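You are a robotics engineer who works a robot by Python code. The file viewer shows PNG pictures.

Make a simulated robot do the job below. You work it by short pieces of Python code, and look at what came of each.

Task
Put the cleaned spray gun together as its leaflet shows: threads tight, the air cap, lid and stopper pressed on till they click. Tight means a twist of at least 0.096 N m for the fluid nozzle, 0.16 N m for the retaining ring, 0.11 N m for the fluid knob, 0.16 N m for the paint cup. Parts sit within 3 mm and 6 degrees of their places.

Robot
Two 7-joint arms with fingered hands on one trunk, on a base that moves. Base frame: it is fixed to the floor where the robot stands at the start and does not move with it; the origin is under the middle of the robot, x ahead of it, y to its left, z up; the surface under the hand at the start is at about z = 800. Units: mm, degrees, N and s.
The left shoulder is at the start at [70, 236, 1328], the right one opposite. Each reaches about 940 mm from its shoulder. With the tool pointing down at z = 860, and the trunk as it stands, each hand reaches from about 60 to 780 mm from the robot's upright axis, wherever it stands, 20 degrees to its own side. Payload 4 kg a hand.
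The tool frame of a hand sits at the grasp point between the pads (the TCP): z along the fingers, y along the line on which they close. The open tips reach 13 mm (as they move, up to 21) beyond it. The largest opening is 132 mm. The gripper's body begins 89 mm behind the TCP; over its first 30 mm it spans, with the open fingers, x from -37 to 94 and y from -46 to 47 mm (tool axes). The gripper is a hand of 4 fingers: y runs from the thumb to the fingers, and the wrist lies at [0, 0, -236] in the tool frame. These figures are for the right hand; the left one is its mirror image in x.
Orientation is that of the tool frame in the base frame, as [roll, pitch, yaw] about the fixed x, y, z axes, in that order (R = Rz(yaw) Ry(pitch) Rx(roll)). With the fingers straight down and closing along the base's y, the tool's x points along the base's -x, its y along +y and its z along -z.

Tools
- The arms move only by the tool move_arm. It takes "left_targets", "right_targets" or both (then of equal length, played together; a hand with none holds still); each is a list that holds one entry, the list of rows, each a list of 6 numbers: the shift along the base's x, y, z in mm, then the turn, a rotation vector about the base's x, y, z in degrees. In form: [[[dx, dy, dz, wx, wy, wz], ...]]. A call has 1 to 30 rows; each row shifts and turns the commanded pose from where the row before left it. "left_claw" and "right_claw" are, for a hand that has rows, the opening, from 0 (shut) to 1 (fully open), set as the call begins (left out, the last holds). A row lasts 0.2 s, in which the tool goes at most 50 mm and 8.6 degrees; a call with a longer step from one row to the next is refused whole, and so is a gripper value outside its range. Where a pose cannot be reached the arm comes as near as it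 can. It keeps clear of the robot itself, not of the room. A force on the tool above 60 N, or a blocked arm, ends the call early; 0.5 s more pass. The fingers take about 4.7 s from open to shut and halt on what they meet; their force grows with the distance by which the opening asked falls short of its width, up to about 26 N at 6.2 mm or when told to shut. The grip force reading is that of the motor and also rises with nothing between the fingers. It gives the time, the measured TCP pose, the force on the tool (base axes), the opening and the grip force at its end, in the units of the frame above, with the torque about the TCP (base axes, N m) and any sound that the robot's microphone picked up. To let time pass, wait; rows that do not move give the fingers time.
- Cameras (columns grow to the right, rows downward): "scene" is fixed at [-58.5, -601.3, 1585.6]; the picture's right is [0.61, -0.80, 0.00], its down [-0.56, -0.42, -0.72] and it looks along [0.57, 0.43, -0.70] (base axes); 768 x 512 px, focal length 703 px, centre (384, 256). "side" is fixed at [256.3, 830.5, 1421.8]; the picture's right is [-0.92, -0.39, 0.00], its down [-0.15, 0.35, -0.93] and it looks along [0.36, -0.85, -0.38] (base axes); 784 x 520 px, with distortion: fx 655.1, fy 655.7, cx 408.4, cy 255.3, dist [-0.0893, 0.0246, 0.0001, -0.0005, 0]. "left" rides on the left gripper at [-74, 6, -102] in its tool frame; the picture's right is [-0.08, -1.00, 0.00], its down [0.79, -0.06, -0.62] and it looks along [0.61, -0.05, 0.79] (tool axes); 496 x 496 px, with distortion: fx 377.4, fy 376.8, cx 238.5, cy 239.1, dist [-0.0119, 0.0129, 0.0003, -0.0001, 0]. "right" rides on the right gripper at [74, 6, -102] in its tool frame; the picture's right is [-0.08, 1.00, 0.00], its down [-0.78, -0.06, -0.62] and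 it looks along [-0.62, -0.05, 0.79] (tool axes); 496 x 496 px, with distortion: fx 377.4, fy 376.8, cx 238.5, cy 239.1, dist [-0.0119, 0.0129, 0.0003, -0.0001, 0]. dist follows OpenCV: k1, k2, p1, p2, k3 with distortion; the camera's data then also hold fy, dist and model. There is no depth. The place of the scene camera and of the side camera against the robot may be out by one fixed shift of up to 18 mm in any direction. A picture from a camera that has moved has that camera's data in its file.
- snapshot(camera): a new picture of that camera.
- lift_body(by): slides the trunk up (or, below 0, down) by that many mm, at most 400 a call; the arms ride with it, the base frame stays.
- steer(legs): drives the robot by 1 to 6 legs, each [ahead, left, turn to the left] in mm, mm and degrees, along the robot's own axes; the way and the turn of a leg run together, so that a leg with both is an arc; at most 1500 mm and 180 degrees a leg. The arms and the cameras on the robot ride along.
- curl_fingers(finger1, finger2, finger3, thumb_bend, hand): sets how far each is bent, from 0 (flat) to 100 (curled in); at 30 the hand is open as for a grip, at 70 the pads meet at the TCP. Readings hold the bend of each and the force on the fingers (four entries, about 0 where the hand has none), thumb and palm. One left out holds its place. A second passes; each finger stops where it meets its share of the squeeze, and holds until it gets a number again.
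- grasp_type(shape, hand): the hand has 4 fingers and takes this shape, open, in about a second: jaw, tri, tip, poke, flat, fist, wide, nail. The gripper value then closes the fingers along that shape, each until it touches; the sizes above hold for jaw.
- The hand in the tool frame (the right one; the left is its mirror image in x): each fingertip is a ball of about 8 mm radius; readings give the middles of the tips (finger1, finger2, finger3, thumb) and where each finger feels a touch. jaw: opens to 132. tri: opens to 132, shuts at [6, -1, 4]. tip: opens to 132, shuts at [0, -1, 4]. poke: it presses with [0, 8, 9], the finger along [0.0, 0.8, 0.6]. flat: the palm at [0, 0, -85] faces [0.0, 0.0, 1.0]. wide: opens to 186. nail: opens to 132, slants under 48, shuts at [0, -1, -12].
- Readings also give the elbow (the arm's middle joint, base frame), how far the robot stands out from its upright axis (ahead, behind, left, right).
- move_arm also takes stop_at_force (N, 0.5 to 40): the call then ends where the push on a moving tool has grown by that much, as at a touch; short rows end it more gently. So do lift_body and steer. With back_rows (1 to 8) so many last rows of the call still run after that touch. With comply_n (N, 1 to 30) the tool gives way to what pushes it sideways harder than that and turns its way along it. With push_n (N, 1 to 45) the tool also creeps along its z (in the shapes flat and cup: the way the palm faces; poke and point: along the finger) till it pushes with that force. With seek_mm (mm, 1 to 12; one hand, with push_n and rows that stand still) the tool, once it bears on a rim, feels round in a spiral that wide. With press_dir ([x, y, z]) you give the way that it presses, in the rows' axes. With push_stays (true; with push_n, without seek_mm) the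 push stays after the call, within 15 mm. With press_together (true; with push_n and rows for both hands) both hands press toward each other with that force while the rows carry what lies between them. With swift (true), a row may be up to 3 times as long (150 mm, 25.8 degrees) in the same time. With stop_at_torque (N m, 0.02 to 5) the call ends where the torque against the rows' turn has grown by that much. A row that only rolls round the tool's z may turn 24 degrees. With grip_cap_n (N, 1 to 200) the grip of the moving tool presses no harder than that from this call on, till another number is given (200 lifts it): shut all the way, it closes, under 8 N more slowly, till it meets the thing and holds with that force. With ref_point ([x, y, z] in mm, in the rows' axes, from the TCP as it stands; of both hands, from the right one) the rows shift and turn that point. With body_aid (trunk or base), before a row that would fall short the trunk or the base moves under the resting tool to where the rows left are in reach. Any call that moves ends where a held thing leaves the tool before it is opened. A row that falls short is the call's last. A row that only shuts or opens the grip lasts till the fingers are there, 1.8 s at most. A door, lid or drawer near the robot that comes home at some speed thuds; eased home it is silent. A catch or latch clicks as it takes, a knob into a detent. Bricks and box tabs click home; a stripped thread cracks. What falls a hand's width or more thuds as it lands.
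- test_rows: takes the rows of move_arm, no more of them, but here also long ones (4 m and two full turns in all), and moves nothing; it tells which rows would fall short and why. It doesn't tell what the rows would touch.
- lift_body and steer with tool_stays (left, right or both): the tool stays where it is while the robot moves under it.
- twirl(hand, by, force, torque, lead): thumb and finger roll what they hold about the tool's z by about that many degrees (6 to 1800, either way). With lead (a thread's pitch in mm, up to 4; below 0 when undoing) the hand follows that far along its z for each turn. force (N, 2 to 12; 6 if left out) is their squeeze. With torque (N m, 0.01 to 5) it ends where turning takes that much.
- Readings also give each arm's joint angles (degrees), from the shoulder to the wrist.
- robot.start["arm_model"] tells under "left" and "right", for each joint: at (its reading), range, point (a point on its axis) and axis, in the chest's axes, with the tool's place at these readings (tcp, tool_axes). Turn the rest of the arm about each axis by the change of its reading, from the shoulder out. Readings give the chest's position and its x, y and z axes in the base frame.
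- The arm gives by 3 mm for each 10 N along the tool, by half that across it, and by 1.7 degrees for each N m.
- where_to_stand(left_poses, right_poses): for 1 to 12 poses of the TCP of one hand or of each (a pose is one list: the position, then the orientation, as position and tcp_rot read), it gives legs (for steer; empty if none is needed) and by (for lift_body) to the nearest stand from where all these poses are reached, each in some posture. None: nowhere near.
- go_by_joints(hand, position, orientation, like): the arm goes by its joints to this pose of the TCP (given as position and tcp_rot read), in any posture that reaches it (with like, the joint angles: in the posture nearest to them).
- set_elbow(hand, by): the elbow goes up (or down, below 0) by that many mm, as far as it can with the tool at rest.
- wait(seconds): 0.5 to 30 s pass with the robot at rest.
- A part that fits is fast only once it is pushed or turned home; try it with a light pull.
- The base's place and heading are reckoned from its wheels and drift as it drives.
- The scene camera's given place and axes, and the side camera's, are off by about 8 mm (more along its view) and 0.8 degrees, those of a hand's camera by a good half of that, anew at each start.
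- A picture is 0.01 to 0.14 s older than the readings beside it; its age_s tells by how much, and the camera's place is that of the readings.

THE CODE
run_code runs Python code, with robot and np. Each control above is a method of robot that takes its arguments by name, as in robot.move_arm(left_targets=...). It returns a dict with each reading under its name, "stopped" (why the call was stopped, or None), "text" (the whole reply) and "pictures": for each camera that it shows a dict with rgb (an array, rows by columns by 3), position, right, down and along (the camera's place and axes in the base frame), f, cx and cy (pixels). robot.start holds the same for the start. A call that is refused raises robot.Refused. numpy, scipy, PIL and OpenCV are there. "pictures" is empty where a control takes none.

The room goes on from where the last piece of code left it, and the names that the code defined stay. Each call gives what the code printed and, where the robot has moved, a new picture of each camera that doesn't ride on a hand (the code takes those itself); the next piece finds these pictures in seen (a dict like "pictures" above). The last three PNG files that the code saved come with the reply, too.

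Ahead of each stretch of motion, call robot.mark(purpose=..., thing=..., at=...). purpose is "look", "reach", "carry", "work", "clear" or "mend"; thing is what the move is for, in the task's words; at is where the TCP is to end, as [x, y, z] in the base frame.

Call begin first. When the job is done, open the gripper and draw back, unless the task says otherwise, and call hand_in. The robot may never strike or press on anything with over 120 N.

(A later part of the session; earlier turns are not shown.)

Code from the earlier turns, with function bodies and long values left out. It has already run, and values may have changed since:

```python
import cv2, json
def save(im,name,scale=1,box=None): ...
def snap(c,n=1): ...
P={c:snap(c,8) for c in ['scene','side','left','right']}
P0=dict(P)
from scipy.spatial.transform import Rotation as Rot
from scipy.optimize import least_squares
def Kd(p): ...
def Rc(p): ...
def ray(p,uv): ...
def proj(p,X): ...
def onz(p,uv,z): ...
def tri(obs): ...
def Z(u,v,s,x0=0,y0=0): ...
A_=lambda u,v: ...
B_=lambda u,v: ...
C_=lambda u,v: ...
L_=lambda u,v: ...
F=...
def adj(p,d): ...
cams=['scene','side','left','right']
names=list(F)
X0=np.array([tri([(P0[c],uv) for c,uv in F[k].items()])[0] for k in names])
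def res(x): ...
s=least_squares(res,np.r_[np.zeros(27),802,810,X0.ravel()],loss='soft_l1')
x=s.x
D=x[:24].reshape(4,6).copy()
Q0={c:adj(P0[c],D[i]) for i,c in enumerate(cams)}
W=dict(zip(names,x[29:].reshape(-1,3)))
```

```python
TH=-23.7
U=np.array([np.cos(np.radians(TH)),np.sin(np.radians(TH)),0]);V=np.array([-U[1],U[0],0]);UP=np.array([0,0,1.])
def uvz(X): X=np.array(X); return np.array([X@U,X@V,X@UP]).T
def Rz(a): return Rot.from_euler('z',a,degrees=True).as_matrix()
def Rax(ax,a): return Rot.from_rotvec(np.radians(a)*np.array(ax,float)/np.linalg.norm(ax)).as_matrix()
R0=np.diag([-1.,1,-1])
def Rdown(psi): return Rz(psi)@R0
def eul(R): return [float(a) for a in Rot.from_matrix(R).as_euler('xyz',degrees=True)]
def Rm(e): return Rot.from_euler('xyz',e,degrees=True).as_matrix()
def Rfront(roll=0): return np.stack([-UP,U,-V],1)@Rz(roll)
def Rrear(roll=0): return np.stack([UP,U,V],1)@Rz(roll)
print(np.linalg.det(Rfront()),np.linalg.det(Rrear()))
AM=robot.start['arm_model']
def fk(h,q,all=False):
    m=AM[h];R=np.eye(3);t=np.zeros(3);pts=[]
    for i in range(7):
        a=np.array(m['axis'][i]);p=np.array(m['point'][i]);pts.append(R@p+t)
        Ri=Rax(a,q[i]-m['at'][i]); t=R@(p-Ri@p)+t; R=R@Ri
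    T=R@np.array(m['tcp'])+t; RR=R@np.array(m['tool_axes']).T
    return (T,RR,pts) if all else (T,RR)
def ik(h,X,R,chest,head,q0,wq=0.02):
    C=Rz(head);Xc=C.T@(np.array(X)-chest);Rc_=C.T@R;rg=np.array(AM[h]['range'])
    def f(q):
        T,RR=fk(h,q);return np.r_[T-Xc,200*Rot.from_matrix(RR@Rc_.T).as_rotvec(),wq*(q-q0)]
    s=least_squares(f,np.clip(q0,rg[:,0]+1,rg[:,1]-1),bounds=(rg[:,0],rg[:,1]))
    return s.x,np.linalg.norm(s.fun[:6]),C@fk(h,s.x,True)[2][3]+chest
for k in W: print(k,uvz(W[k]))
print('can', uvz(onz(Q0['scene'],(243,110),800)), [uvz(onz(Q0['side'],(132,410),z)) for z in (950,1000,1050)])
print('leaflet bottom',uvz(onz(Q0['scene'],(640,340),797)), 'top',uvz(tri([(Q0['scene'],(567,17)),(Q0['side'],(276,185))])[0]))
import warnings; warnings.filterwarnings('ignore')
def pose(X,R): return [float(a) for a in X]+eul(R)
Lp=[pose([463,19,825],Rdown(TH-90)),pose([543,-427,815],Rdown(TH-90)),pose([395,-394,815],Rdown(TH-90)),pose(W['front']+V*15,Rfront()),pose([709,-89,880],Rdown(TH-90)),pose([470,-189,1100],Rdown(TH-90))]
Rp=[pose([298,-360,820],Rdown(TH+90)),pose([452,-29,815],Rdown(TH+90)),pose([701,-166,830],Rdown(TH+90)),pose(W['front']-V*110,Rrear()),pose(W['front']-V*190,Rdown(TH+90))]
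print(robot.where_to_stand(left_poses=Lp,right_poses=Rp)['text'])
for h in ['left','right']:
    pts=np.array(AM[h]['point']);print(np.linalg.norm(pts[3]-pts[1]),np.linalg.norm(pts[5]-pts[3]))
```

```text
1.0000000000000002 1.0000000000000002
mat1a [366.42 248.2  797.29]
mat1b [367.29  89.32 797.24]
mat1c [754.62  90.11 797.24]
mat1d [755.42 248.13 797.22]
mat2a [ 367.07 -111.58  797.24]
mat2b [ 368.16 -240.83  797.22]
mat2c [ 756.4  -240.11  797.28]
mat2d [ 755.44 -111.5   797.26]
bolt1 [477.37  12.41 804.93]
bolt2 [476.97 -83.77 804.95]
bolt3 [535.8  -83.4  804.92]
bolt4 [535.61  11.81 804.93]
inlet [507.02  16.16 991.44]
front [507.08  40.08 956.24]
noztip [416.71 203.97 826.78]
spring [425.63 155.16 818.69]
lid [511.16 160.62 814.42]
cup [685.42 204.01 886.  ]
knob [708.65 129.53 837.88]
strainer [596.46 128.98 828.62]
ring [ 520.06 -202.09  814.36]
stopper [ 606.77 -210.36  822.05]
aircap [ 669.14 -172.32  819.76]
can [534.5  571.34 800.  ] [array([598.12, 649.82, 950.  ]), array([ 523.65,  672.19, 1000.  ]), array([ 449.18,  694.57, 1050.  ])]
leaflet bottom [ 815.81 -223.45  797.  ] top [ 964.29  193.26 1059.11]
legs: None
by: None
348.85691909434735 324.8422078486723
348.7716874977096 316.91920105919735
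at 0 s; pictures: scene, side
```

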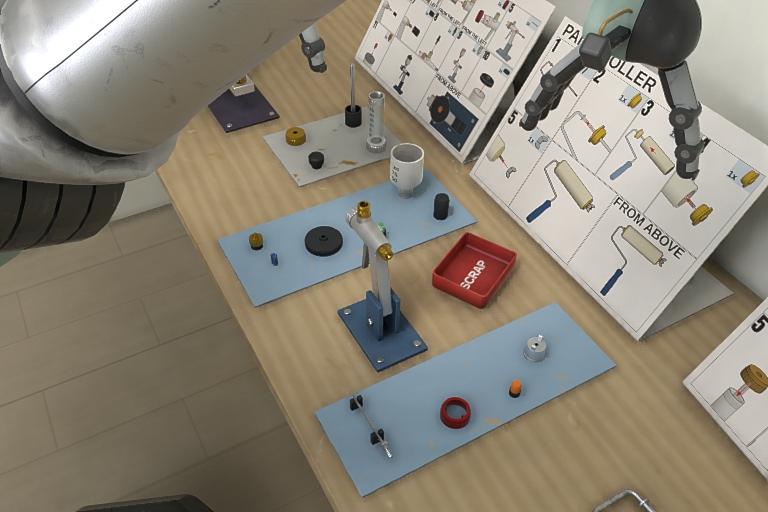

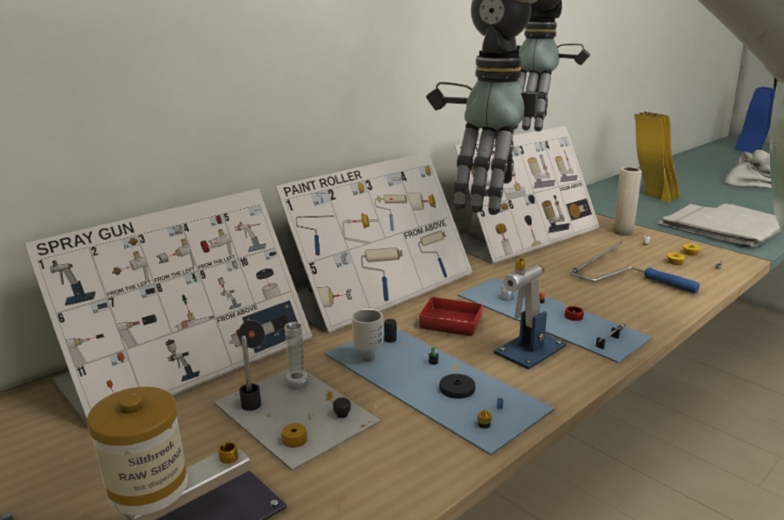

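```python
for h in ['left','right']:
    q=np.array(AM[h]['at'])
    for j4 in [2,10,20,30,45,60,90,120,144]:
        q[3]=j4;p=fk(h,q,True)[2];print(h,j4,np.linalg.norm(p[5]-p[1]).round(0),end='; ')
    print()
print(robot.where_to_stand(left_poses=Lp)['text'])
print(robot.where_to_stand(right_poses=Rp)['text'])
for p in Lp: print('L',np.round(p),robot.where_to_stand(left_poses=[p])['text'].replace('\n',' '))
for p in Rp: print('R',np.round(p),robot.where_to_stand(right_poses=[p])['text'].replace('\n',' '))
print(robot.where_to_stand(left_poses=Lp[:4])['text'])
```

```text
left 2 668.0; left 10 670.0; left 20 668.0; left 30 661.0; left 45 641.0; left 60 610.0; left 90 519.0; left 120 393.0; left 144 275.0; 
right 2 659.0; right 10 661.0; right 20 659.0; right 30 652.0; right 45 633.0; right 60 603.0; right 90 513.0; right 120 390.0; right 144 275.0; 
legs: [[150.0, -225.0, 0.0]]
by: -100.0
legs: [[150.0, 75.0, 0.0]]
by: 0.0
L [463.  19. 825. 180.   0.  66.] legs: [] by: 0.0
L [ 543. -427.  815.  180.    0.   66.] legs: [[150.0, -300.0, 0.0]] by: 0.0
L [ 395. -394.  815.  180.    0.   66.] legs: [[75.0, -225.0, 0.0]] by: 0.0
L [ 486. -153.  956.  114.   90.    0.] legs: [] by: -200.0
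L [709. -89. 880. 180.   0.  66.] legs: [[150.0, -150.0, 0.0]] by: 0.0
L [ 470. -189. 1100.  180.    0.   66.] legs: [[75.0, 0.0, 0.0]] by: 0.0
R [ 298. -360.  820. -180.    0. -114.] legs: [] by: 0.0
R [ 452.  -29.  815. -180.    0. -114.] legs: [[75.0, 0.0, 0.0]] by: 0.0
R [ 701. -166.  830. -180.    0. -114.] legs: [[150.0, 0.0, 0.0]] by: 0.0
R [ 436. -268.  956. -114.  -90.    0.] legs: [] by: 0.0
R [ 404. -341.  956. -180.    0. -114.] legs: [] by: 0.0
legs: [[150.0, -300.0, 0.0]]
by: 0.0
at 0 s; pictures: scene, side
```

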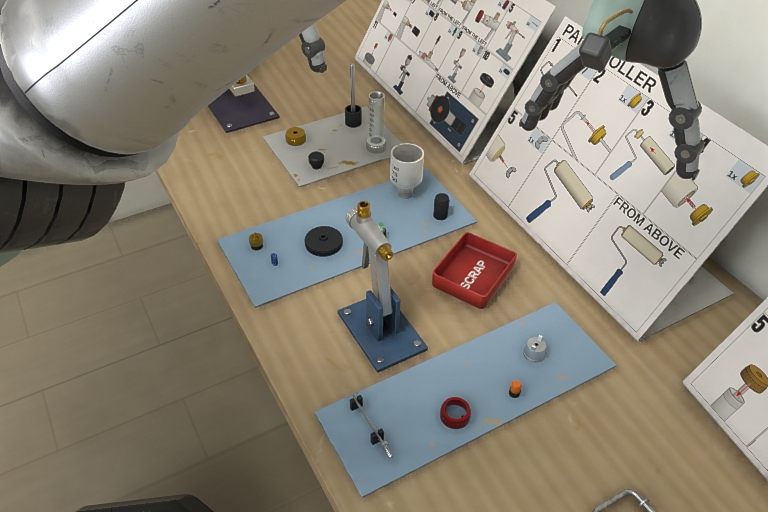

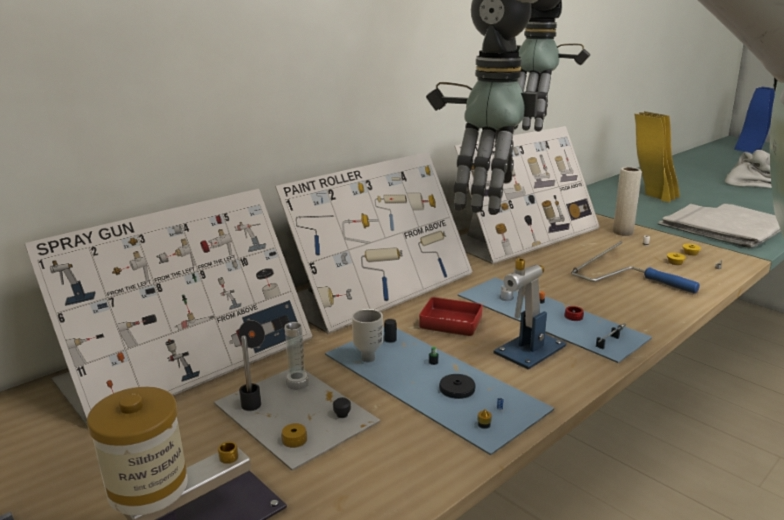

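```python
for z in (150,250,350):
    print(z,[np.round(onz(Q0['left'],L_(*p),z)[:2]) for p in [(272,380),(253,247),(298,200),(582,402),(594,348),(345,380),(505,390)]], [np.round(onz(Q0['scene'],p,z)[:2]) for p in [(76,509),(178,495),(213,511)]])
def margin(h,q):
    rg=np.array(AM[h]['range']);return np.minimum(q-rg[:,0],rg[:,1]-q)
def ikbest(h,X,R,chest,head):
    sg=1 if h=='left' else -1
    best=None
    for j7 in(-90,90):
      for q0 in ([70,40,-60,70,0,70,j7],[70,40,60,70,0,70,j7]):
        q,e,el=ik(h,X,R,chest,head,np.array(q0,float))
        sc=e-0.01*margin(h,q)[:6].min()
        if best is None or sc<best[0]: best=(sc,q,e,el)
    return best[1:]
for u0,v0,zc in [(140,0,1228),(170,0,1278)]:
    ch=U*(u0+4.5)+V*v0+UP*zc;print('stand',u0,v0,zc)
    for h,Ps in (('left',Lp),('right',Rp)):
        for p in Ps:
            q,e,el=ikbest(h,p[:3],Rm(p[3:]),ch,TH);print(h,np.round(uvz(p[:3])),np.round(q),round(e,1),np.round(uvz(el)))
```

```text
150 [array([-132.,  269.]), array([101., 276.]), array([177., 203.]), array([-137., -265.]), array([ -31., -268.]), array([-123.,  145.]), array([-123., -129.])] [array([100., 291.]), array([250., 146.]), array([271.,  61.])]
250 [array([-70., 242.]), array([142., 249.]), array([211., 182.]), array([ -75., -244.]), array([  22., -247.]), array([-62., 129.]), array([ -62., -120.])] [array([ 89., 227.]), array([229.,  93.]), array([248.,  14.])]
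350 [array([ -8., 216.]), array([183., 221.]), array([245., 162.]), array([ -13., -223.]), array([  74., -225.]), array([ -1., 114.]), array([  -1., -111.])] [array([ 79., 164.]), array([208.,  40.]), array([225., -33.])]
stand 140 0 1228
left [416. 203. 825.] [  80.   47. -104.  144.  -84.  -20. -172.] 6.6 [ 466.  469. 1177.]
left [ 669. -173.  815.] [ 80. -23. -97.  39. -80.  -3. 152.] 7.1 [ 513.   73. 1174.]
left [ 520. -202.  815.] [  88.  -23. -107.   74.  -73.    2. -172.] 2.7 [ 517.   74. 1208.]
left [507.  55. 956.] [ 38.  69. -79. 120.  -5.  39. 136.] 0.0 [ 311.  550. 1111.]
left [685. 203. 880.] [  97.   36. -107.   95.  -77.    4.  149.] 0.0 [ 509.  416. 1255.]
left [ 506.   16. 1100.] [ 136.   16. -103.  121.  -65.   38. -161.] 0.0 [ 451.  304. 1471.]
right [ 418. -210.  820.] [  76.   52. -101.  144.  -84.  -22.    2.] 1.9 [ 440. -488. 1167.]
right [426. 155. 815.] [  91.  -19. -109.   99.  -71.   -2.   28.] 0.0 [ 528.  -90. 1224.]
right [709. 130. 830.] [  89.  -22. -116.   40.  -72.   19.  -24.] 0.0 [ 522.  -78. 1212.]
right [507. -70. 956.] [ 38.  71. -79. 120.  -5.  42. 136.] 0.0 [ 303. -552. 1122.]
right [ 507. -150.  956.] [ 108.   39. -102.  136.  -80.   10.    6.] 0.0 [ 485. -430. 1314.]
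stand 170 0 1278
left [416. 203. 825.] [ 101.   27. -147.  143.  -46.  -31. -172.] 2.2 [ 555.  383. 1313.]
left [ 669. -173.  815.] [ 70. -23. -88.  38. -80. -18. 149.] 2.7 [ 530.   73. 1177.]
left [ 520. -202.  815.] [  79.  -23. -108.   74.  -73.   -6. -172.] 4.3 [ 540.   74. 1210.]
left [507.  55. 956.] [ 33.  67. -82. 117.  -4.  40. 128.] 0.0 [ 334.  545. 1144.]
left [685. 203. 880.] [  90.   38. -106.   99.  -74.   -2.  151.] 0.0 [ 533.  427. 1272.]
left [ 506.   16. 1100.] [ 129.   15. -100.  129.  -66.   29. -154.] 0.0 [ 510.  299. 1490.]
right [ 418. -210.  820.] [  77.   49. -116.  142.  -73.  -34.   -1.] 0.0 [ 478. -478. 1209.]
right [426. 155. 815.] [  82.  -22. -113.   97.  -71.   -9.   28.] 0.0 [ 548.  -79. 1226.]
right [709. 130. 830.] [  83.  -19. -113.   47.  -70.   10.  -22.] 0.0 [ 556.  -94. 1231.]
right [507. -70. 956.] [ 33.  69. -82. 116.  -4.  43. 128.] 0.0 [ 328. -547. 1155.]
right [ 507. -150.  956.] [ 102.   38. -106.  140.  -78.   -0.   11.] 0.0 [ 527. -425. 1331.]
at 0 s; pictures: none, as the robot has not moved
```

```python
def rodr(a,t):
    K=np.array([[0,-a[2],a[1]],[a[2],0,-a[0]],[-a[1],a[0],0]]);return np.eye(3)+np.sin(t)*K+(1-np.cos(t))*K@K
def Rax(ax,a): ax=np.array(ax,float);return rodr(ax/np.linalg.norm(ax),np.radians(a))
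def ikm(h,X,R,chest,head,q0=None,zonly=True):
    C=Rz(head);Xc=C.T@(np.array(X)-chest);Rc_=C.T@R;rg=np.array(AM[h]['range']);mid=rg.mean(1);hw=(rg[:,1]-rg[:,0])/2
    def f(q):
        T,RR=fk(h,np.r_[q,0]);m=hw[:6]-abs(q-mid[:6]);return np.r_[T-Xc,200*(RR[:,2]-Rc_[:,2]),1.5*np.exp(-m/12),0.002*(q-mid[:6])]
    s=least_squares(f,np.array([70,40,-70,80,-20,50.]) if q0 is None else q0[:6],bounds=(rg[:6,0],rg[:6,1]),max_nfev=60)
    T,RR,pts=fk(h,np.r_[s.x,0],True);M=RR.T@Rc_;a=np.degrees(np.arctan2(M[1,0],M[0,0]))
    return np.r_[s.x,-a if h=='left' else a],np.linalg.norm(s.fun[:6]),C@pts[3]+chest
for h,Ps,cands in (('left',Lp[:4],[(100,-130,1328,TH),(60,-130,1278,-35),(20,-100,1278,-45)]),('right',Rp,[(100,130,1278,TH),(60,80,1278,-10)])):
  for u0,v0,zc,hd in cands:
    ch=U*(u0+4.5)+V*v0+UP*zc;print('stand',u0,v0,zc,hd)
    for p in Ps:
        q,e,el=ikm(h,p[:3],Rm(p[3:]),ch,hd);print(h,np.round(uvz(p[:3])),np.round(q),round(e,1),np.round(uvz(el)))
print('sleeve',uvz(onz(Q0['side'],(625,230),797)),proj(Q0['side'],onz(Q0['side'],(625,230),797)+UP*180))
```

```text
stand 100 -130 1328 -23.7
left [416. 203. 825.] [  71.   71. -111.  124.  -60.  -26.  137.] 0.0 [ 300.  426. 1272.]
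left [ 669. -173.  815.] [  78.  -10. -117.   47.  -64.    8.  151.] 0.0 [ 498.   21. 1247.]
left [ 520. -202.  815.] [  81.   -5. -117.   83.  -63.   -6.  179.] 0.0 [ 507.   48. 1259.]
left [507.  55. 956.] [ 24.  64. -61.  91. -29.  63. 115.] 0.0 [ 256.  409. 1174.]
stand 60 -130 1278 -35
left [416. 203. 825.] [ 50.  88. -82. 130. -66. -21. 139.] 0.0 [ 279.  422. 1253.]
left [ 669. -173.  815.] [  88.    7. -121.   63.  -61.   12.  161.] 0.0 [ 519.   36. 1254.]
left [ 520. -202.  815.] [  91.    8. -120.   94.  -60.   -1. -173.] 0.0 [ 521.   42. 1271.]
left [507.  55. 956.] [ -4.  78. -37.  99.  -4.  65. 133.] 0.0 [ 260.  416. 1186.]
stand 20 -100 1278 -45
left [416. 203. 825.] [  8.  97. -47. 131. -55. -19. 143.] 0.0 [ 316.  415. 1298.]
left [ 669. -173.  815.] [  88.   15. -121.   61.  -61.   13.  161.] 0.0 [ 514.   34. 1252.]
left [ 520. -202.  815.] [  91.   17. -121.   92.  -60.    0. -173.] 0.0 [ 516.   42. 1270.]
left [507.  55. 956.] [ -9.  85. -47.  98.  31.  62. 153.] 0.0 [ 309.  413. 1219.]
stand 100 130 1278 -23.7
right [ 418. -210.  820.] [  84.   75. -117.  129.  -64.  -21.  -40.] 0.0 [ 287. -431. 1254.]
right [426. 155. 815.] [  90.   -1. -120.  112.  -61.  -11.   20.] 0.0 [ 517.  -73. 1267.]
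right [709. 130. 830.] [  88.   -4. -122.   54.  -63.   17.  -28.] 0.0 [ 514.  -50. 1254.]
right [507. -70. 956.] [ 18.  69. -49.  97. -31.  64. 119.] 0.0 [ 236. -420. 1148.]
right [ 507. -150.  956.] [ 119.   56. -129.  128.  -69.    4.  -22.] 0.0 [ 368. -376. 1368.]
stand 60 80 1278 -10
right [ 418. -210.  820.] [  72.   84. -106.  133.  -65.  -24.  -33.] 0.0 [ 322. -450. 1251.]
right [426. 155. 815.] [  91.    7. -121.  110.  -60.   -9.   24.] 0.0 [ 526.  -66. 1272.]
right [709. 130. 830.] [  89.    6. -122.   54.  -62.   17.  -24.] 0.0 [ 524.  -60. 1256.]
right [507. -70. 956.] [ -5.  79. -40. 103.   3.  61. 137.] 0.0 [ 279. -455. 1192.]
right [ 507. -150.  956.] [ 123.   67. -132.  131.  -74.    2.  -16.] 0.0 [ 397. -398. 1349.]
sleeve [ 708.58 -754.97  797.  ] [633.18 166.96]
at 0 s; pictures: none, as the robot has not moved
```

```python
for i in range(2):
  for c in ['left','right']:
    r=robot.snapshot(camera=c);print({k:v for k,v in r.items() if k!='pictures'});p=r['pictures'][c];print(p['position'],p['right'],p['along'])
print(robot.start['left_position'],robot.start['left_tcp_rot'])
print([m for m in dir(robot) if not m.startswith('_')])
print(ikm('right',[400,-380,1080],Rdown(98),np.array([4.5,-2,1328]),0))
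```

```text
{'stopped': None, 'text': 'taken', 'taken': ''}
[ 557.5  -28.  1263. ] [ 0.08 -1.    0.  ] [-0.62 -0.05 -0.79]
{'stopped': None, 'text': 'taken', 'taken': ''}
[ 443.5 -445.6 1291.4] [0.08 1.   0.  ] [ 0.61 -0.05 -0.79]
{'stopped': None, 'text': 'taken', 'taken': ''}
[ 557.5  -28.  1263. ] [ 0.08 -1.    0.  ] [-0.62 -0.05 -0.79]
{'stopped': None, 'text': 'taken', 'taken': ''}
[ 443.5 -445.6 1291.4] [0.08 1.   0.  ] [ 0.61 -0.05 -0.79]
[483.6, -34.7, 1159.9] [179.9, -0.1, -180.0]
['Refused', 'start']
(array([ 142.1 ,   69.23, -139.51,  125.47,  -81.03,   13.79,  -48.25]), np.float64(0.024998859877683955), array([ 175.7 , -552.68, 1427.48]))
at 0 s; pictures: none, as the robot has not moved
```

```python
S={'r':robot.start}
IM={}
def upd(r,h=None,quiet=False):
    S['r']=r
    if not quiet:
        for k in ([h] if h else ['left','right']):
            print(k,'t',r['t'],'uvz',uvz(r[k+'_position']),'rot',r[k+'_tcp_rot'],'F',uvz(r[k+'_contact_force']),'T',uvz(r[k+'_ft_torque']),'w',r[k+'_gripper_width'],'ff',r[k+'_finger forces'],'q',np.round(r[k+'_joint angles']).astype(int))
        ex={k:v for k,v in r.items() if k not in robot.start}
        if r['stopped'] or ex: print('  STOP' if r['stopped'] else '  ',r['stopped'] or '',ex)
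    return r
def cur(h): return np.array(S['r'][h+'_position'],float),Rm(S['r'][h+'_tcp_rot'])
EP=[0]
def shot(name,c,n=6):
    p=snap(c,n);p['cam']=c;p['ep']=EP[0]
    if c in('left','right'):
        p['X'],p['R']=cur(c);p['tips']=np.array(S['r'][c+'_fingertips']);p['q']=S['r'][c+'_joint angles']
        p['off']=p['R'].T@(p['position']-p['X'])
    IM[name]=p;return p
def XYZ(u,v,z): return U*u+V*v+UP*z
def fl(X): return [round(float(a),2) for a in X]
def mark(p,t,X): robot.mark(purpose=p,thing=t,at=fl(X))
shot('L0','left');shot('R0','right')
mark('clear','right arm, to its working posture',[410,-400,1060])
upd(robot.go_by_joints(hand='right',position=[410,-400,1060],orientation=eul(Rdown(98)),like=[120,62,-125,122,-68,8,-40]),'right')
shot('R1','right');shot('L0b','left')
for k in IM: print(k,IM[k]['off'],(IM[k]['R'].T@Rc(IM[k]).T*100).ravel())
save(IM['R1'],'a.png',2)
```

```text
right t 7.2 uvz [ 535.83 -202.61 1060.3 ] rot [-179.9, 0.2, -81.9] F [-0.18 -0.08  0.1 ] T [ 0.02 -0.   -0.02] w 132.1 ff [0.0, 0.0, 0.0, 0.0, 0.0, 0.0] q [ 133   73 -131  122  -85   10  -53]
L0 [ -73.72    6.88 -103.22] [ -7.63  78.57  61.39 -99.71  -5.89  -4.85  -0.19 -61.58  78.79]
R0 [  73.98    3.27 -101.27] [ -7.42 -78.52 -61.47  99.72  -5.97  -4.4   -0.22 -61.63  78.75]
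R1 [  73.31    4.55 -102.06] [ -7.61 -78.76 -61.14  99.71  -6.    -4.68   0.02 -61.32  78.99]
L0b [ -73.82    6.78 -103.12] [ -7.62  78.5   61.47 -99.71  -5.95  -4.76  -0.08 -61.66  78.73]
at 7 s; pictures: scene, side, a.png
```

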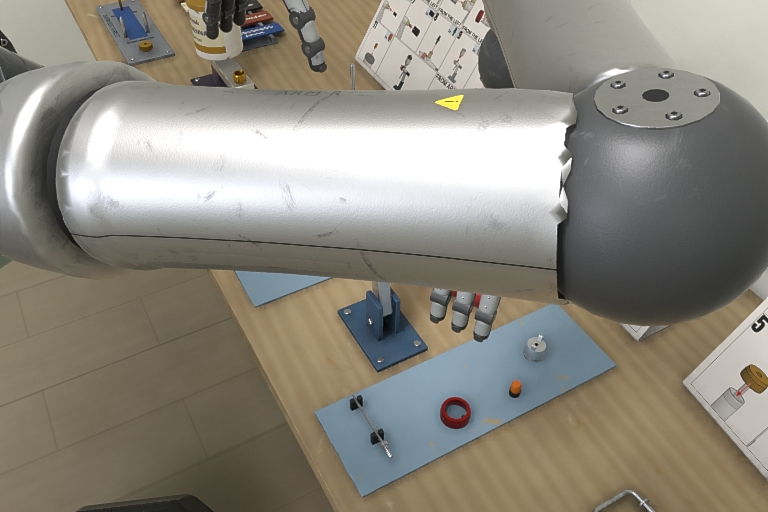

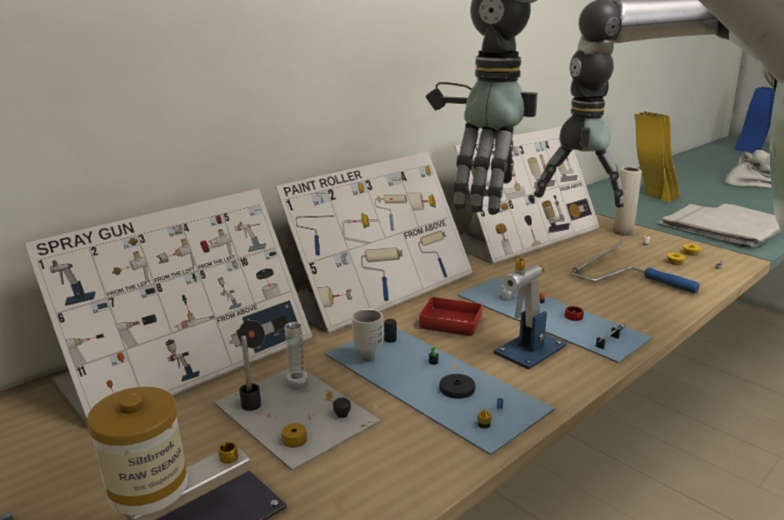

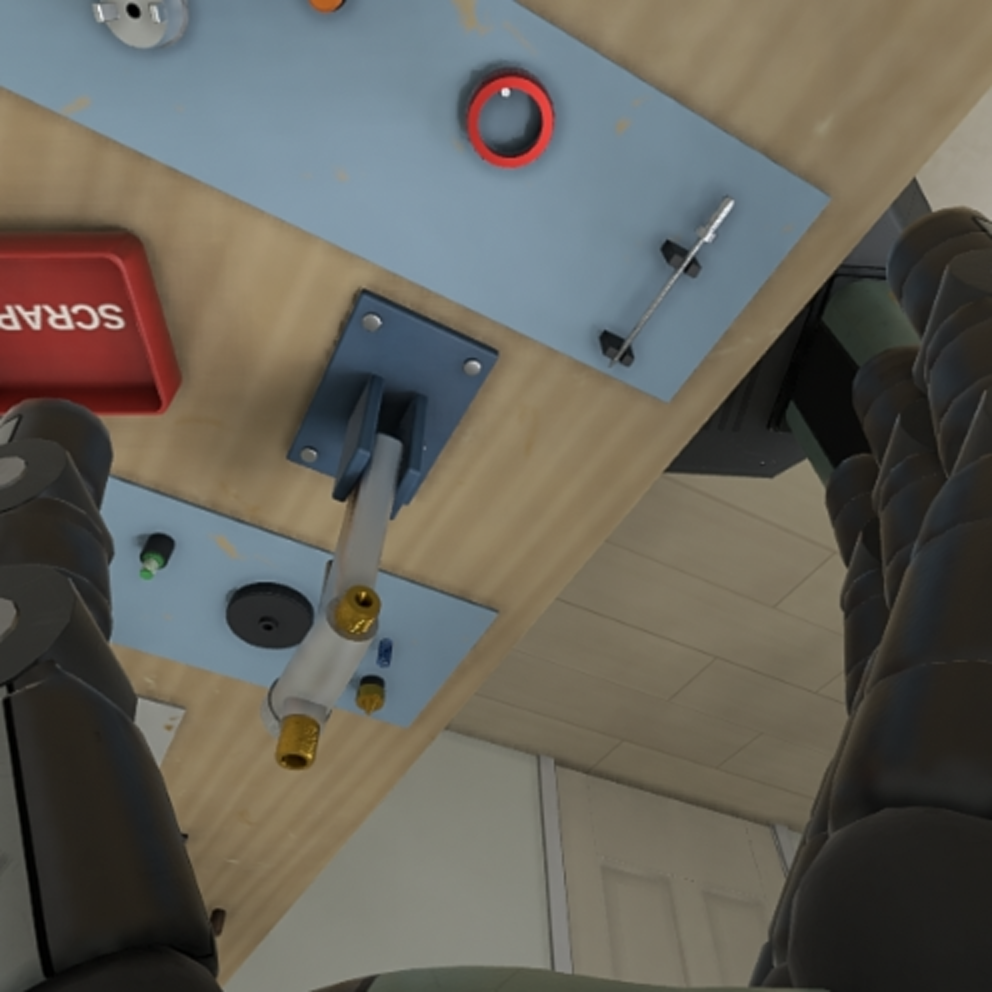

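```python
mark('reach','fluid nozzle',[463,19,900])
r=upd(robot.steer(legs=[[61,-136,-32]]))
print(r['robot x, y, heading'],r['chest position'],r['left_elbow'],r['right_elbow'])
EP[0]=1
shot('L1','left');shot('R2','right')
print(IM['L1']['off'],IM['R2']['off'])
save(IM['L1'],'a.png',2);save(IM['R2'],'b.png',2)
```

```text
left t 9.8 uvz [ 550.8  -233.72 1161.7 ] rot [179.8, -0.1, 147.7] F [-0.59  0.84 -0.2 ] T [-0.   -0.02 -0.01] w 131.7 ff [0.1, 0.0, 0.0, 0.1, 0.0, 0.0] q [ 130    3 -115   96  -63   38  -87]
right t 9.8 uvz [ 422.71 -584.05 1060.  ] rot [-179.9, 0.1, -114.1] F [-0.17 -0.62  0.5 ] T [ 0.02 -0.05 -0.01] w 132.1 ff [0.0, 0.1, 0.1, 0.1, 0.0, 0.1] q [ 133   73 -131  122  -85   10  -53]
[20.1, -148.2, -32.4] [22.7, -151.4, 1327.1] [428.8, -141.0, 1542.8] [-130.4, -715.4, 1395.3]
[ -75.29    7.48 -101.41] [  73.92    4.58 -101.84]
at 10 s; pictures: scene, side, a.png, b.png
```

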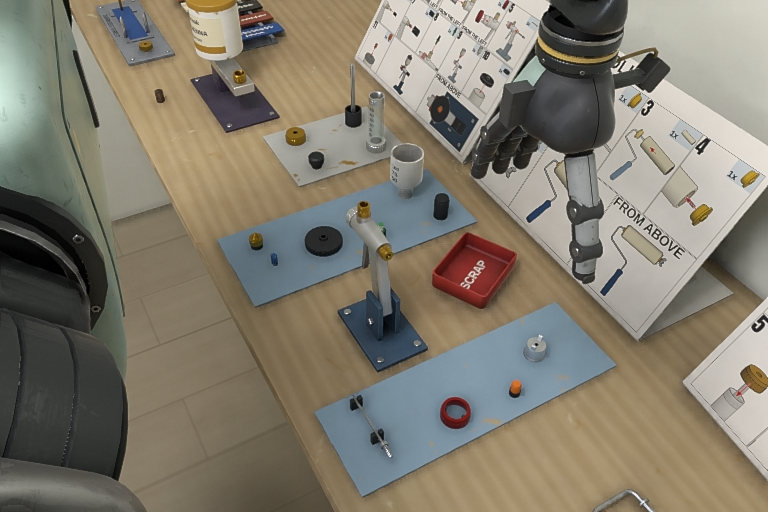

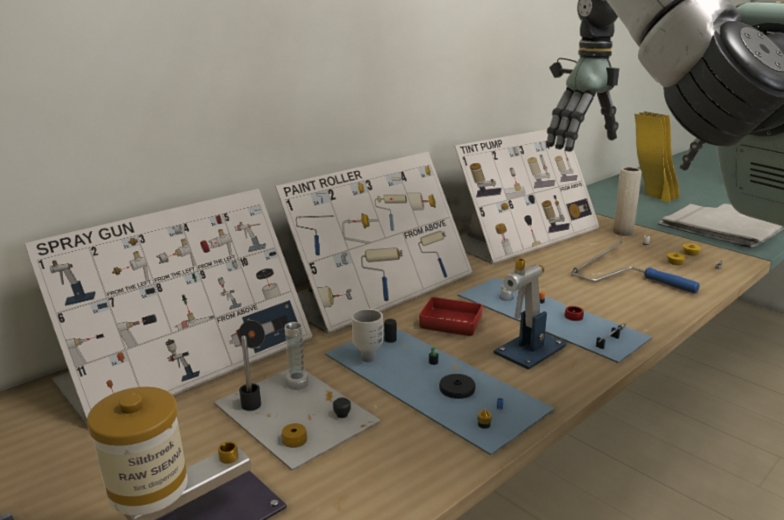

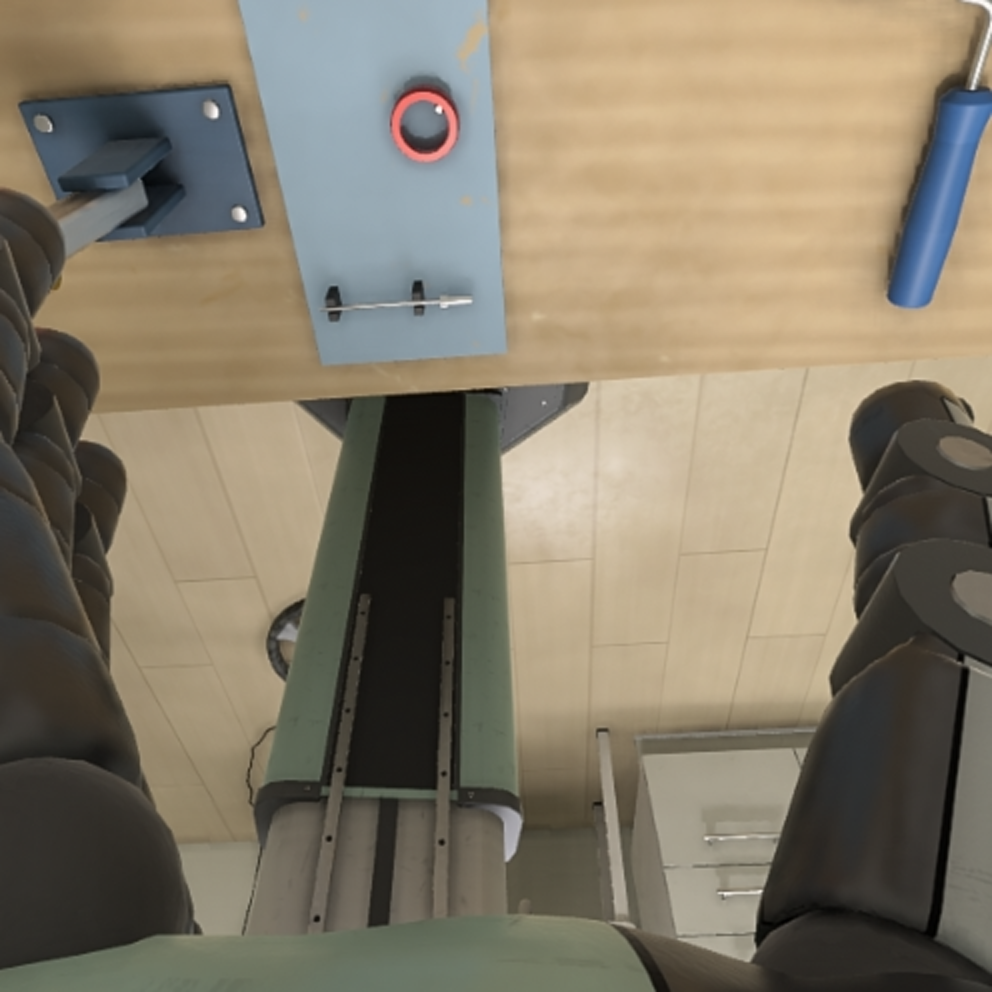

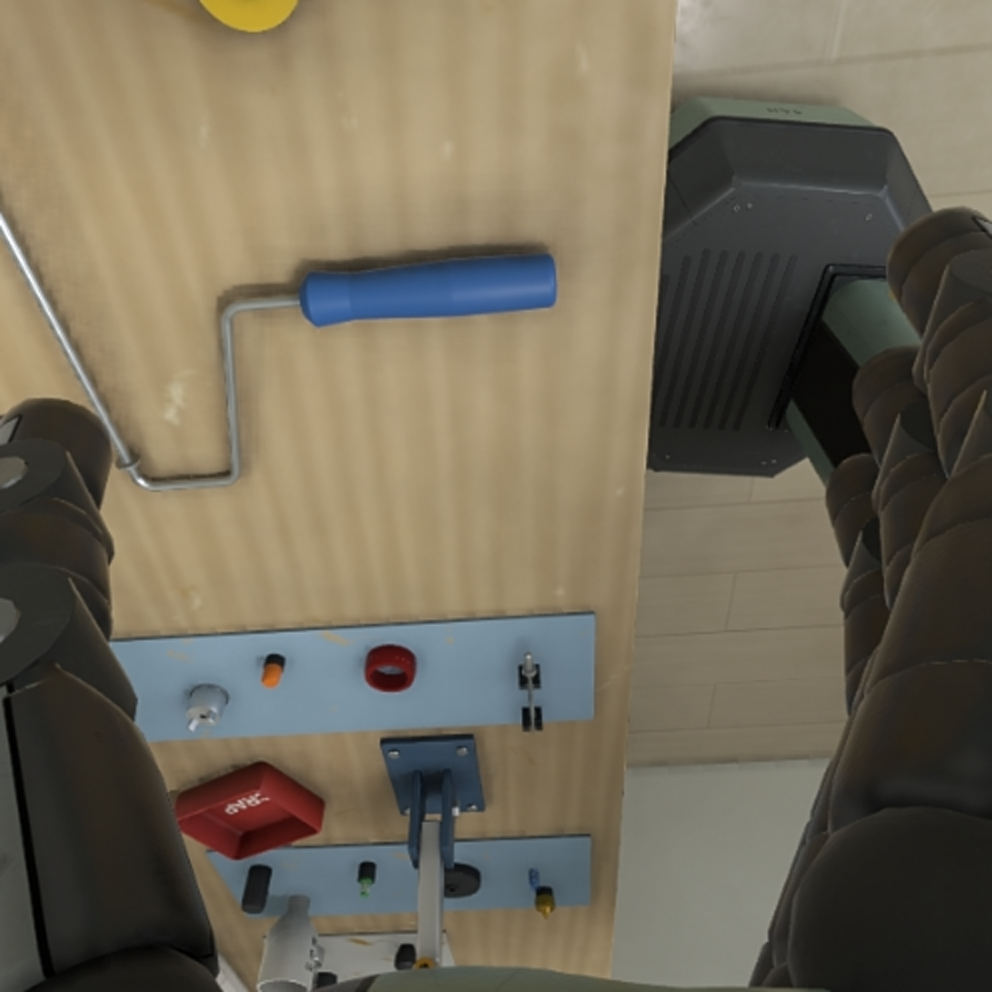

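```python
def mount(h):
    s=-1 if h=='left' else 1
    al=np.array([-s*0.6138,-0.0470,0.7881]);ri=np.array([-0.0763,s*0.9971,0]);al/=np.linalg.norm(al);ri-=al*(al@ri);ri/=np.linalg.norm(ri)
    return np.array([s*74,5.7,-102.]),np.stack([ri,np.cross(al,ri),al],1)
def tcp_from(p,h):
    t,M=mount(h);R=Rc(p).T@M.T;return np.array(p['position'])-R@t,R
def cur(h): return tcp_from(robot.snapshot(camera=h)['pictures'][h],h)
def shot(name,c,n=6):
    p=snap(c,n);p['cam']=c;p['ep']=EP[0]
    if c in('left','right'):
        p['X'],p['R']=tcp_from(p,c);p['tips']=np.array(S['r'][c+'_fingertips']);p['q']=S['r'][c+'_joint angles']
        p['off']=p['R'].T@(np.array(S['r'][c+'_position'])-p['X'])
    IM[name]=p;return p
for k,p in IM.items(): p['X'],p['R']=tcp_from(p,p['cam'])
def rv(R): return np.degrees(Rot.from_matrix(R).as_rotvec())
def rows(X,R,way,step=40,turn=8):
    out=[]
    for w in way:
        X1,R1=np.array(w[0],float),w[1];st=w[2] if len(w)>2 else step
        d=X1-X;a=rv(R1@R.T);n=int(max(1,np.ceil(np.linalg.norm(d)/st),np.ceil(np.linalg.norm(a)/turn)))
        out+=[[float(x) for x in np.r_[d/n,a/n]]]*n;X,R=X1,R1
    return out
def mv(h,rw,claw=None,quiet=False,**kw):
    kw[h+'_targets']=[[[float(x) for x in r] for r in rw]]
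    if claw is not None: kw[h+'_claw']=float(claw)
    r=robot.move_arm(**kw);S['r']=r
    if not quiet: rep(h)
    return r
def rep(h):
    r=S['r'];X,R=cur(h)
    print(h,'t',r['t'],'uvz',uvz(X),'zax',uvz(R[:,2])*57.3,'F',uvz(r[h+'_contact_force']),'T',np.round(uvz(r[h+'_ft_torque'])*1000),'w',r[h+'_gripper_width'],'ff',r[h+'_finger forces'],'q',np.round(r[h+'_joint angles']).astype(int))
    ex={k:v for k,v in r.items() if k not in robot.start}
    if r['stopped'] or ex: print('  STOP' if r['stopped'] else '  ',r['stopped'] or '',ex)
def go(h,way,claw=None,step=40,turn=8,test=False,**kw):
    X,R=cur(h);rw=rows(X,R,way,step,turn)
    if test: print(len(rw),robot.test_rows(**{h+'_targets':[rw if len(rw)<=30 else rows(X,R,[w[:2] for w in way],200,40)]})['text']);return
    for i in range(0,len(rw),30):
        r=mv(h,rw[i:i+30],claw,**kw)
        if r['stopped']: break
    X,R=cur(h);print('   err',uvz(X-way[-1][0]),uvz(rv(R@way[-1][1].T)));return r
way=[(XYZ(520,50,1070),Rdown(TH+90)),(XYZ(470,150,990),Rdown(TH+135)),(XYZ(416,204,890),Rdown(TH+180)),(XYZ(416,204,825),Rdown(TH+180))]
go('left',way,test=True)
mark('reach','fluid nozzle',XYZ(416,204,825))
r=upd(robot.grasp_type(shape='tip',hand='left'),'left');print(r['left_fingertips'],r['left_bend'])
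go('left',way[:1]);print(shot('L2','left')['off'])
save(IM['L2'],'a.png',2)
```

```text
27 every row is in reach
left fingertips at the last pose, as now bent (base frame): [[412.0, -37.0, 820.0], [433.0, -46.0, 820.0], [454.0, -56.0, 820.0], [493.0, 91.0, 822.0]]
left t 10.7 uvz [ 552.13 -233.03 1160.4 ] rot [179.9, -0.1, 147.8] F [-0.38 -0.38  0.3 ] T [ 0.02  0.03 -0.03] w 131.8 ff [0.0, 0.1, 0.0, 0.0, 0.0, 0.0] q [ 130    3 -115   96  -63   38  -87]
[[-22.1, 100.2, -8.5], [0.2, 73.9, 5.1], [23.3, 100.0, -8.9], [0.4, -76.3, 3.7]] [4.0, 30.0, 4.0, 25.0]
left t 14.4 uvz [ 518.77   50.97 1073.53] zax [  0.15  -0.01 -57.3 ] F [ 0.    0.98 -0.1 ] T [-44.  25.  20.] w 131.8 ff [0.0, 0.0, 0.0, 0.0, 0.0, 0.1] q [ 126   50 -122  131  -73   15   -5]
    {"left joints allow a turn about the tool's z of": [170.0, -170.0]}
   err [-1.23  0.97  3.53] [-0.01 -0.15  0.16]
[-0.21 -0.88  1.53]
at 14 s; pictures: scene, side, a.png
```

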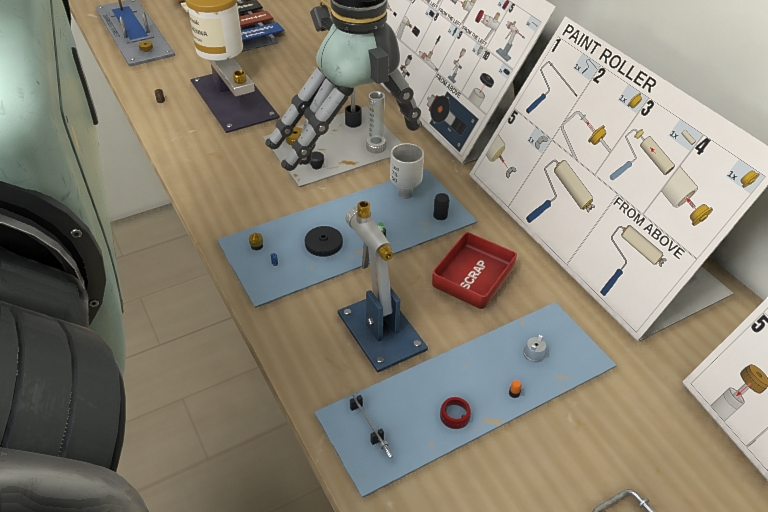

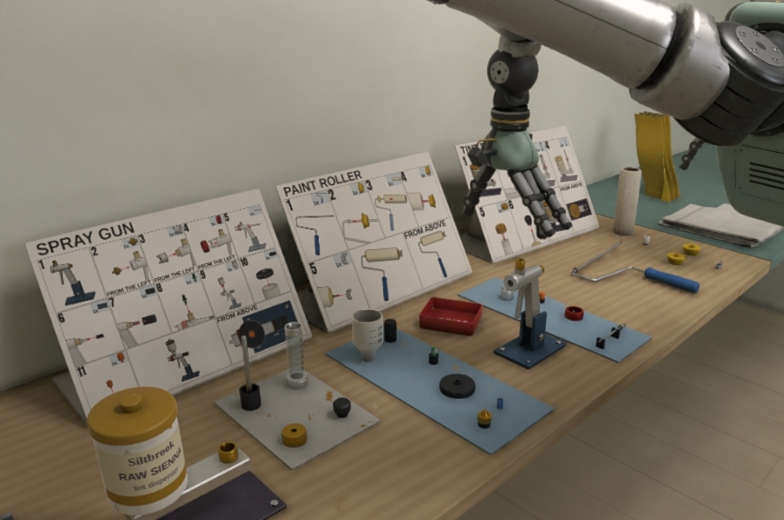

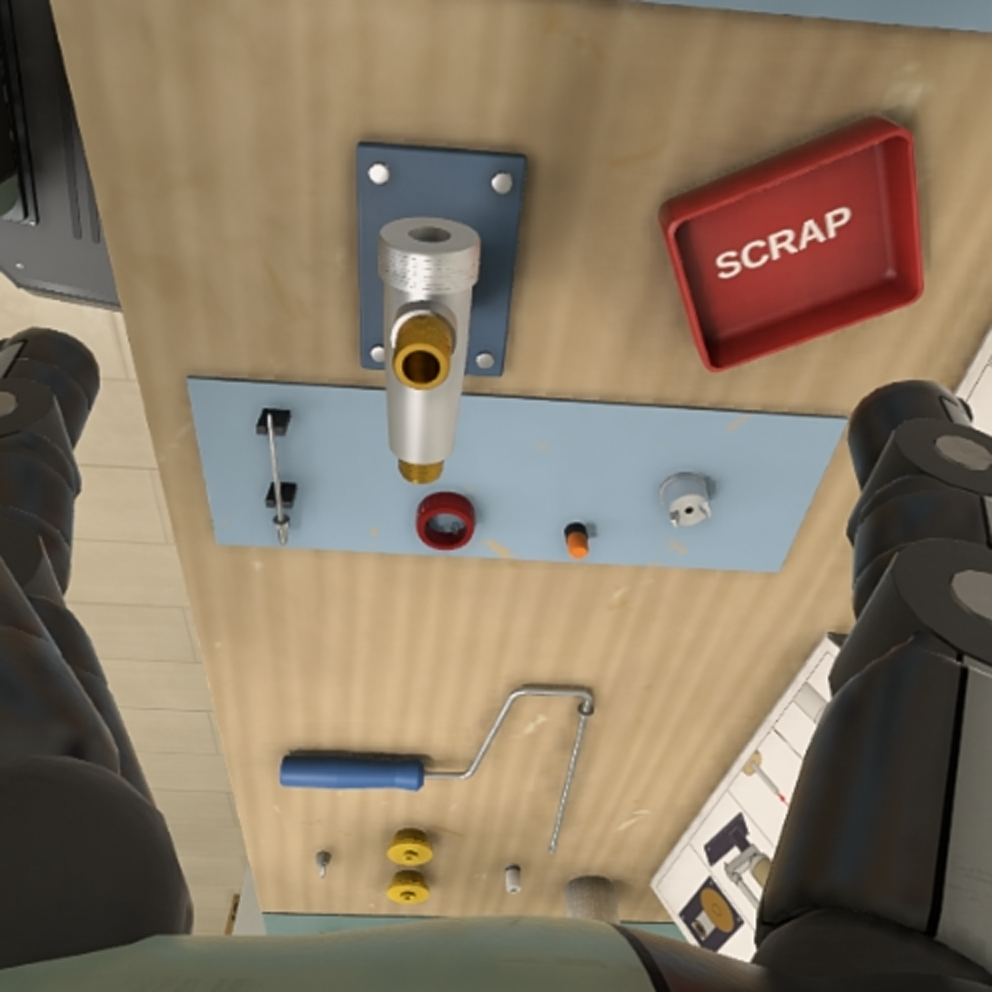

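```python
go('left',way[1:2],claw=0.36);print(shot('L3','left')['off'])
go('left',way[2:3]);print(shot('L4','left')['off'],IM['L4']['tips'])
save(IM['L3'],'a.png',2);save(IM['L4'],'b.png',2)
```

```text
left t 16.2 uvz [469.21 151.5  987.19] zax [ -0.07   0.18 -57.3 ] F [ 0.05 -0.85  0.3 ] T [27. 12. 30.] w 54.2 ff [0.1, 0.0, 0.1, 0.0, 0.0, 0.0] q [ 121   72 -132  137  -75   -2   25]
    {"left joints allow a turn about the tool's z of": [190.0, -140.0]}
   err [-0.79  1.5  -2.81] [ 0.18  0.07 -0.24]
[ 1.87 -1.71  1.58]
left t 18.8 uvz [417.51 201.54 890.14] zax [ -0.2   -0.09 -57.3 ] F [ 0.89 -0.04  0.  ] T [-13.   5.   0.] w 47.6 ff [0.0, 0.0, 0.0, 0.0, 0.0, 0.1] q [  95   86 -125  134  -67  -20   52]
    {"left joints allow a turn about the tool's z of": [220.0, -120.0]}
   err [ 1.51 -2.46  0.14] [-0.09  0.2  -0.12]
[0.29 0.67 0.94] [[-23.  102.2 -11.4]
 [  0.6  32.3   5. ]
 [ 23.4 102.4 -12.2]
 [ -1.1 -34.    3.9]]
at 19 s; pictures: scene, side, a.png, b.png
```

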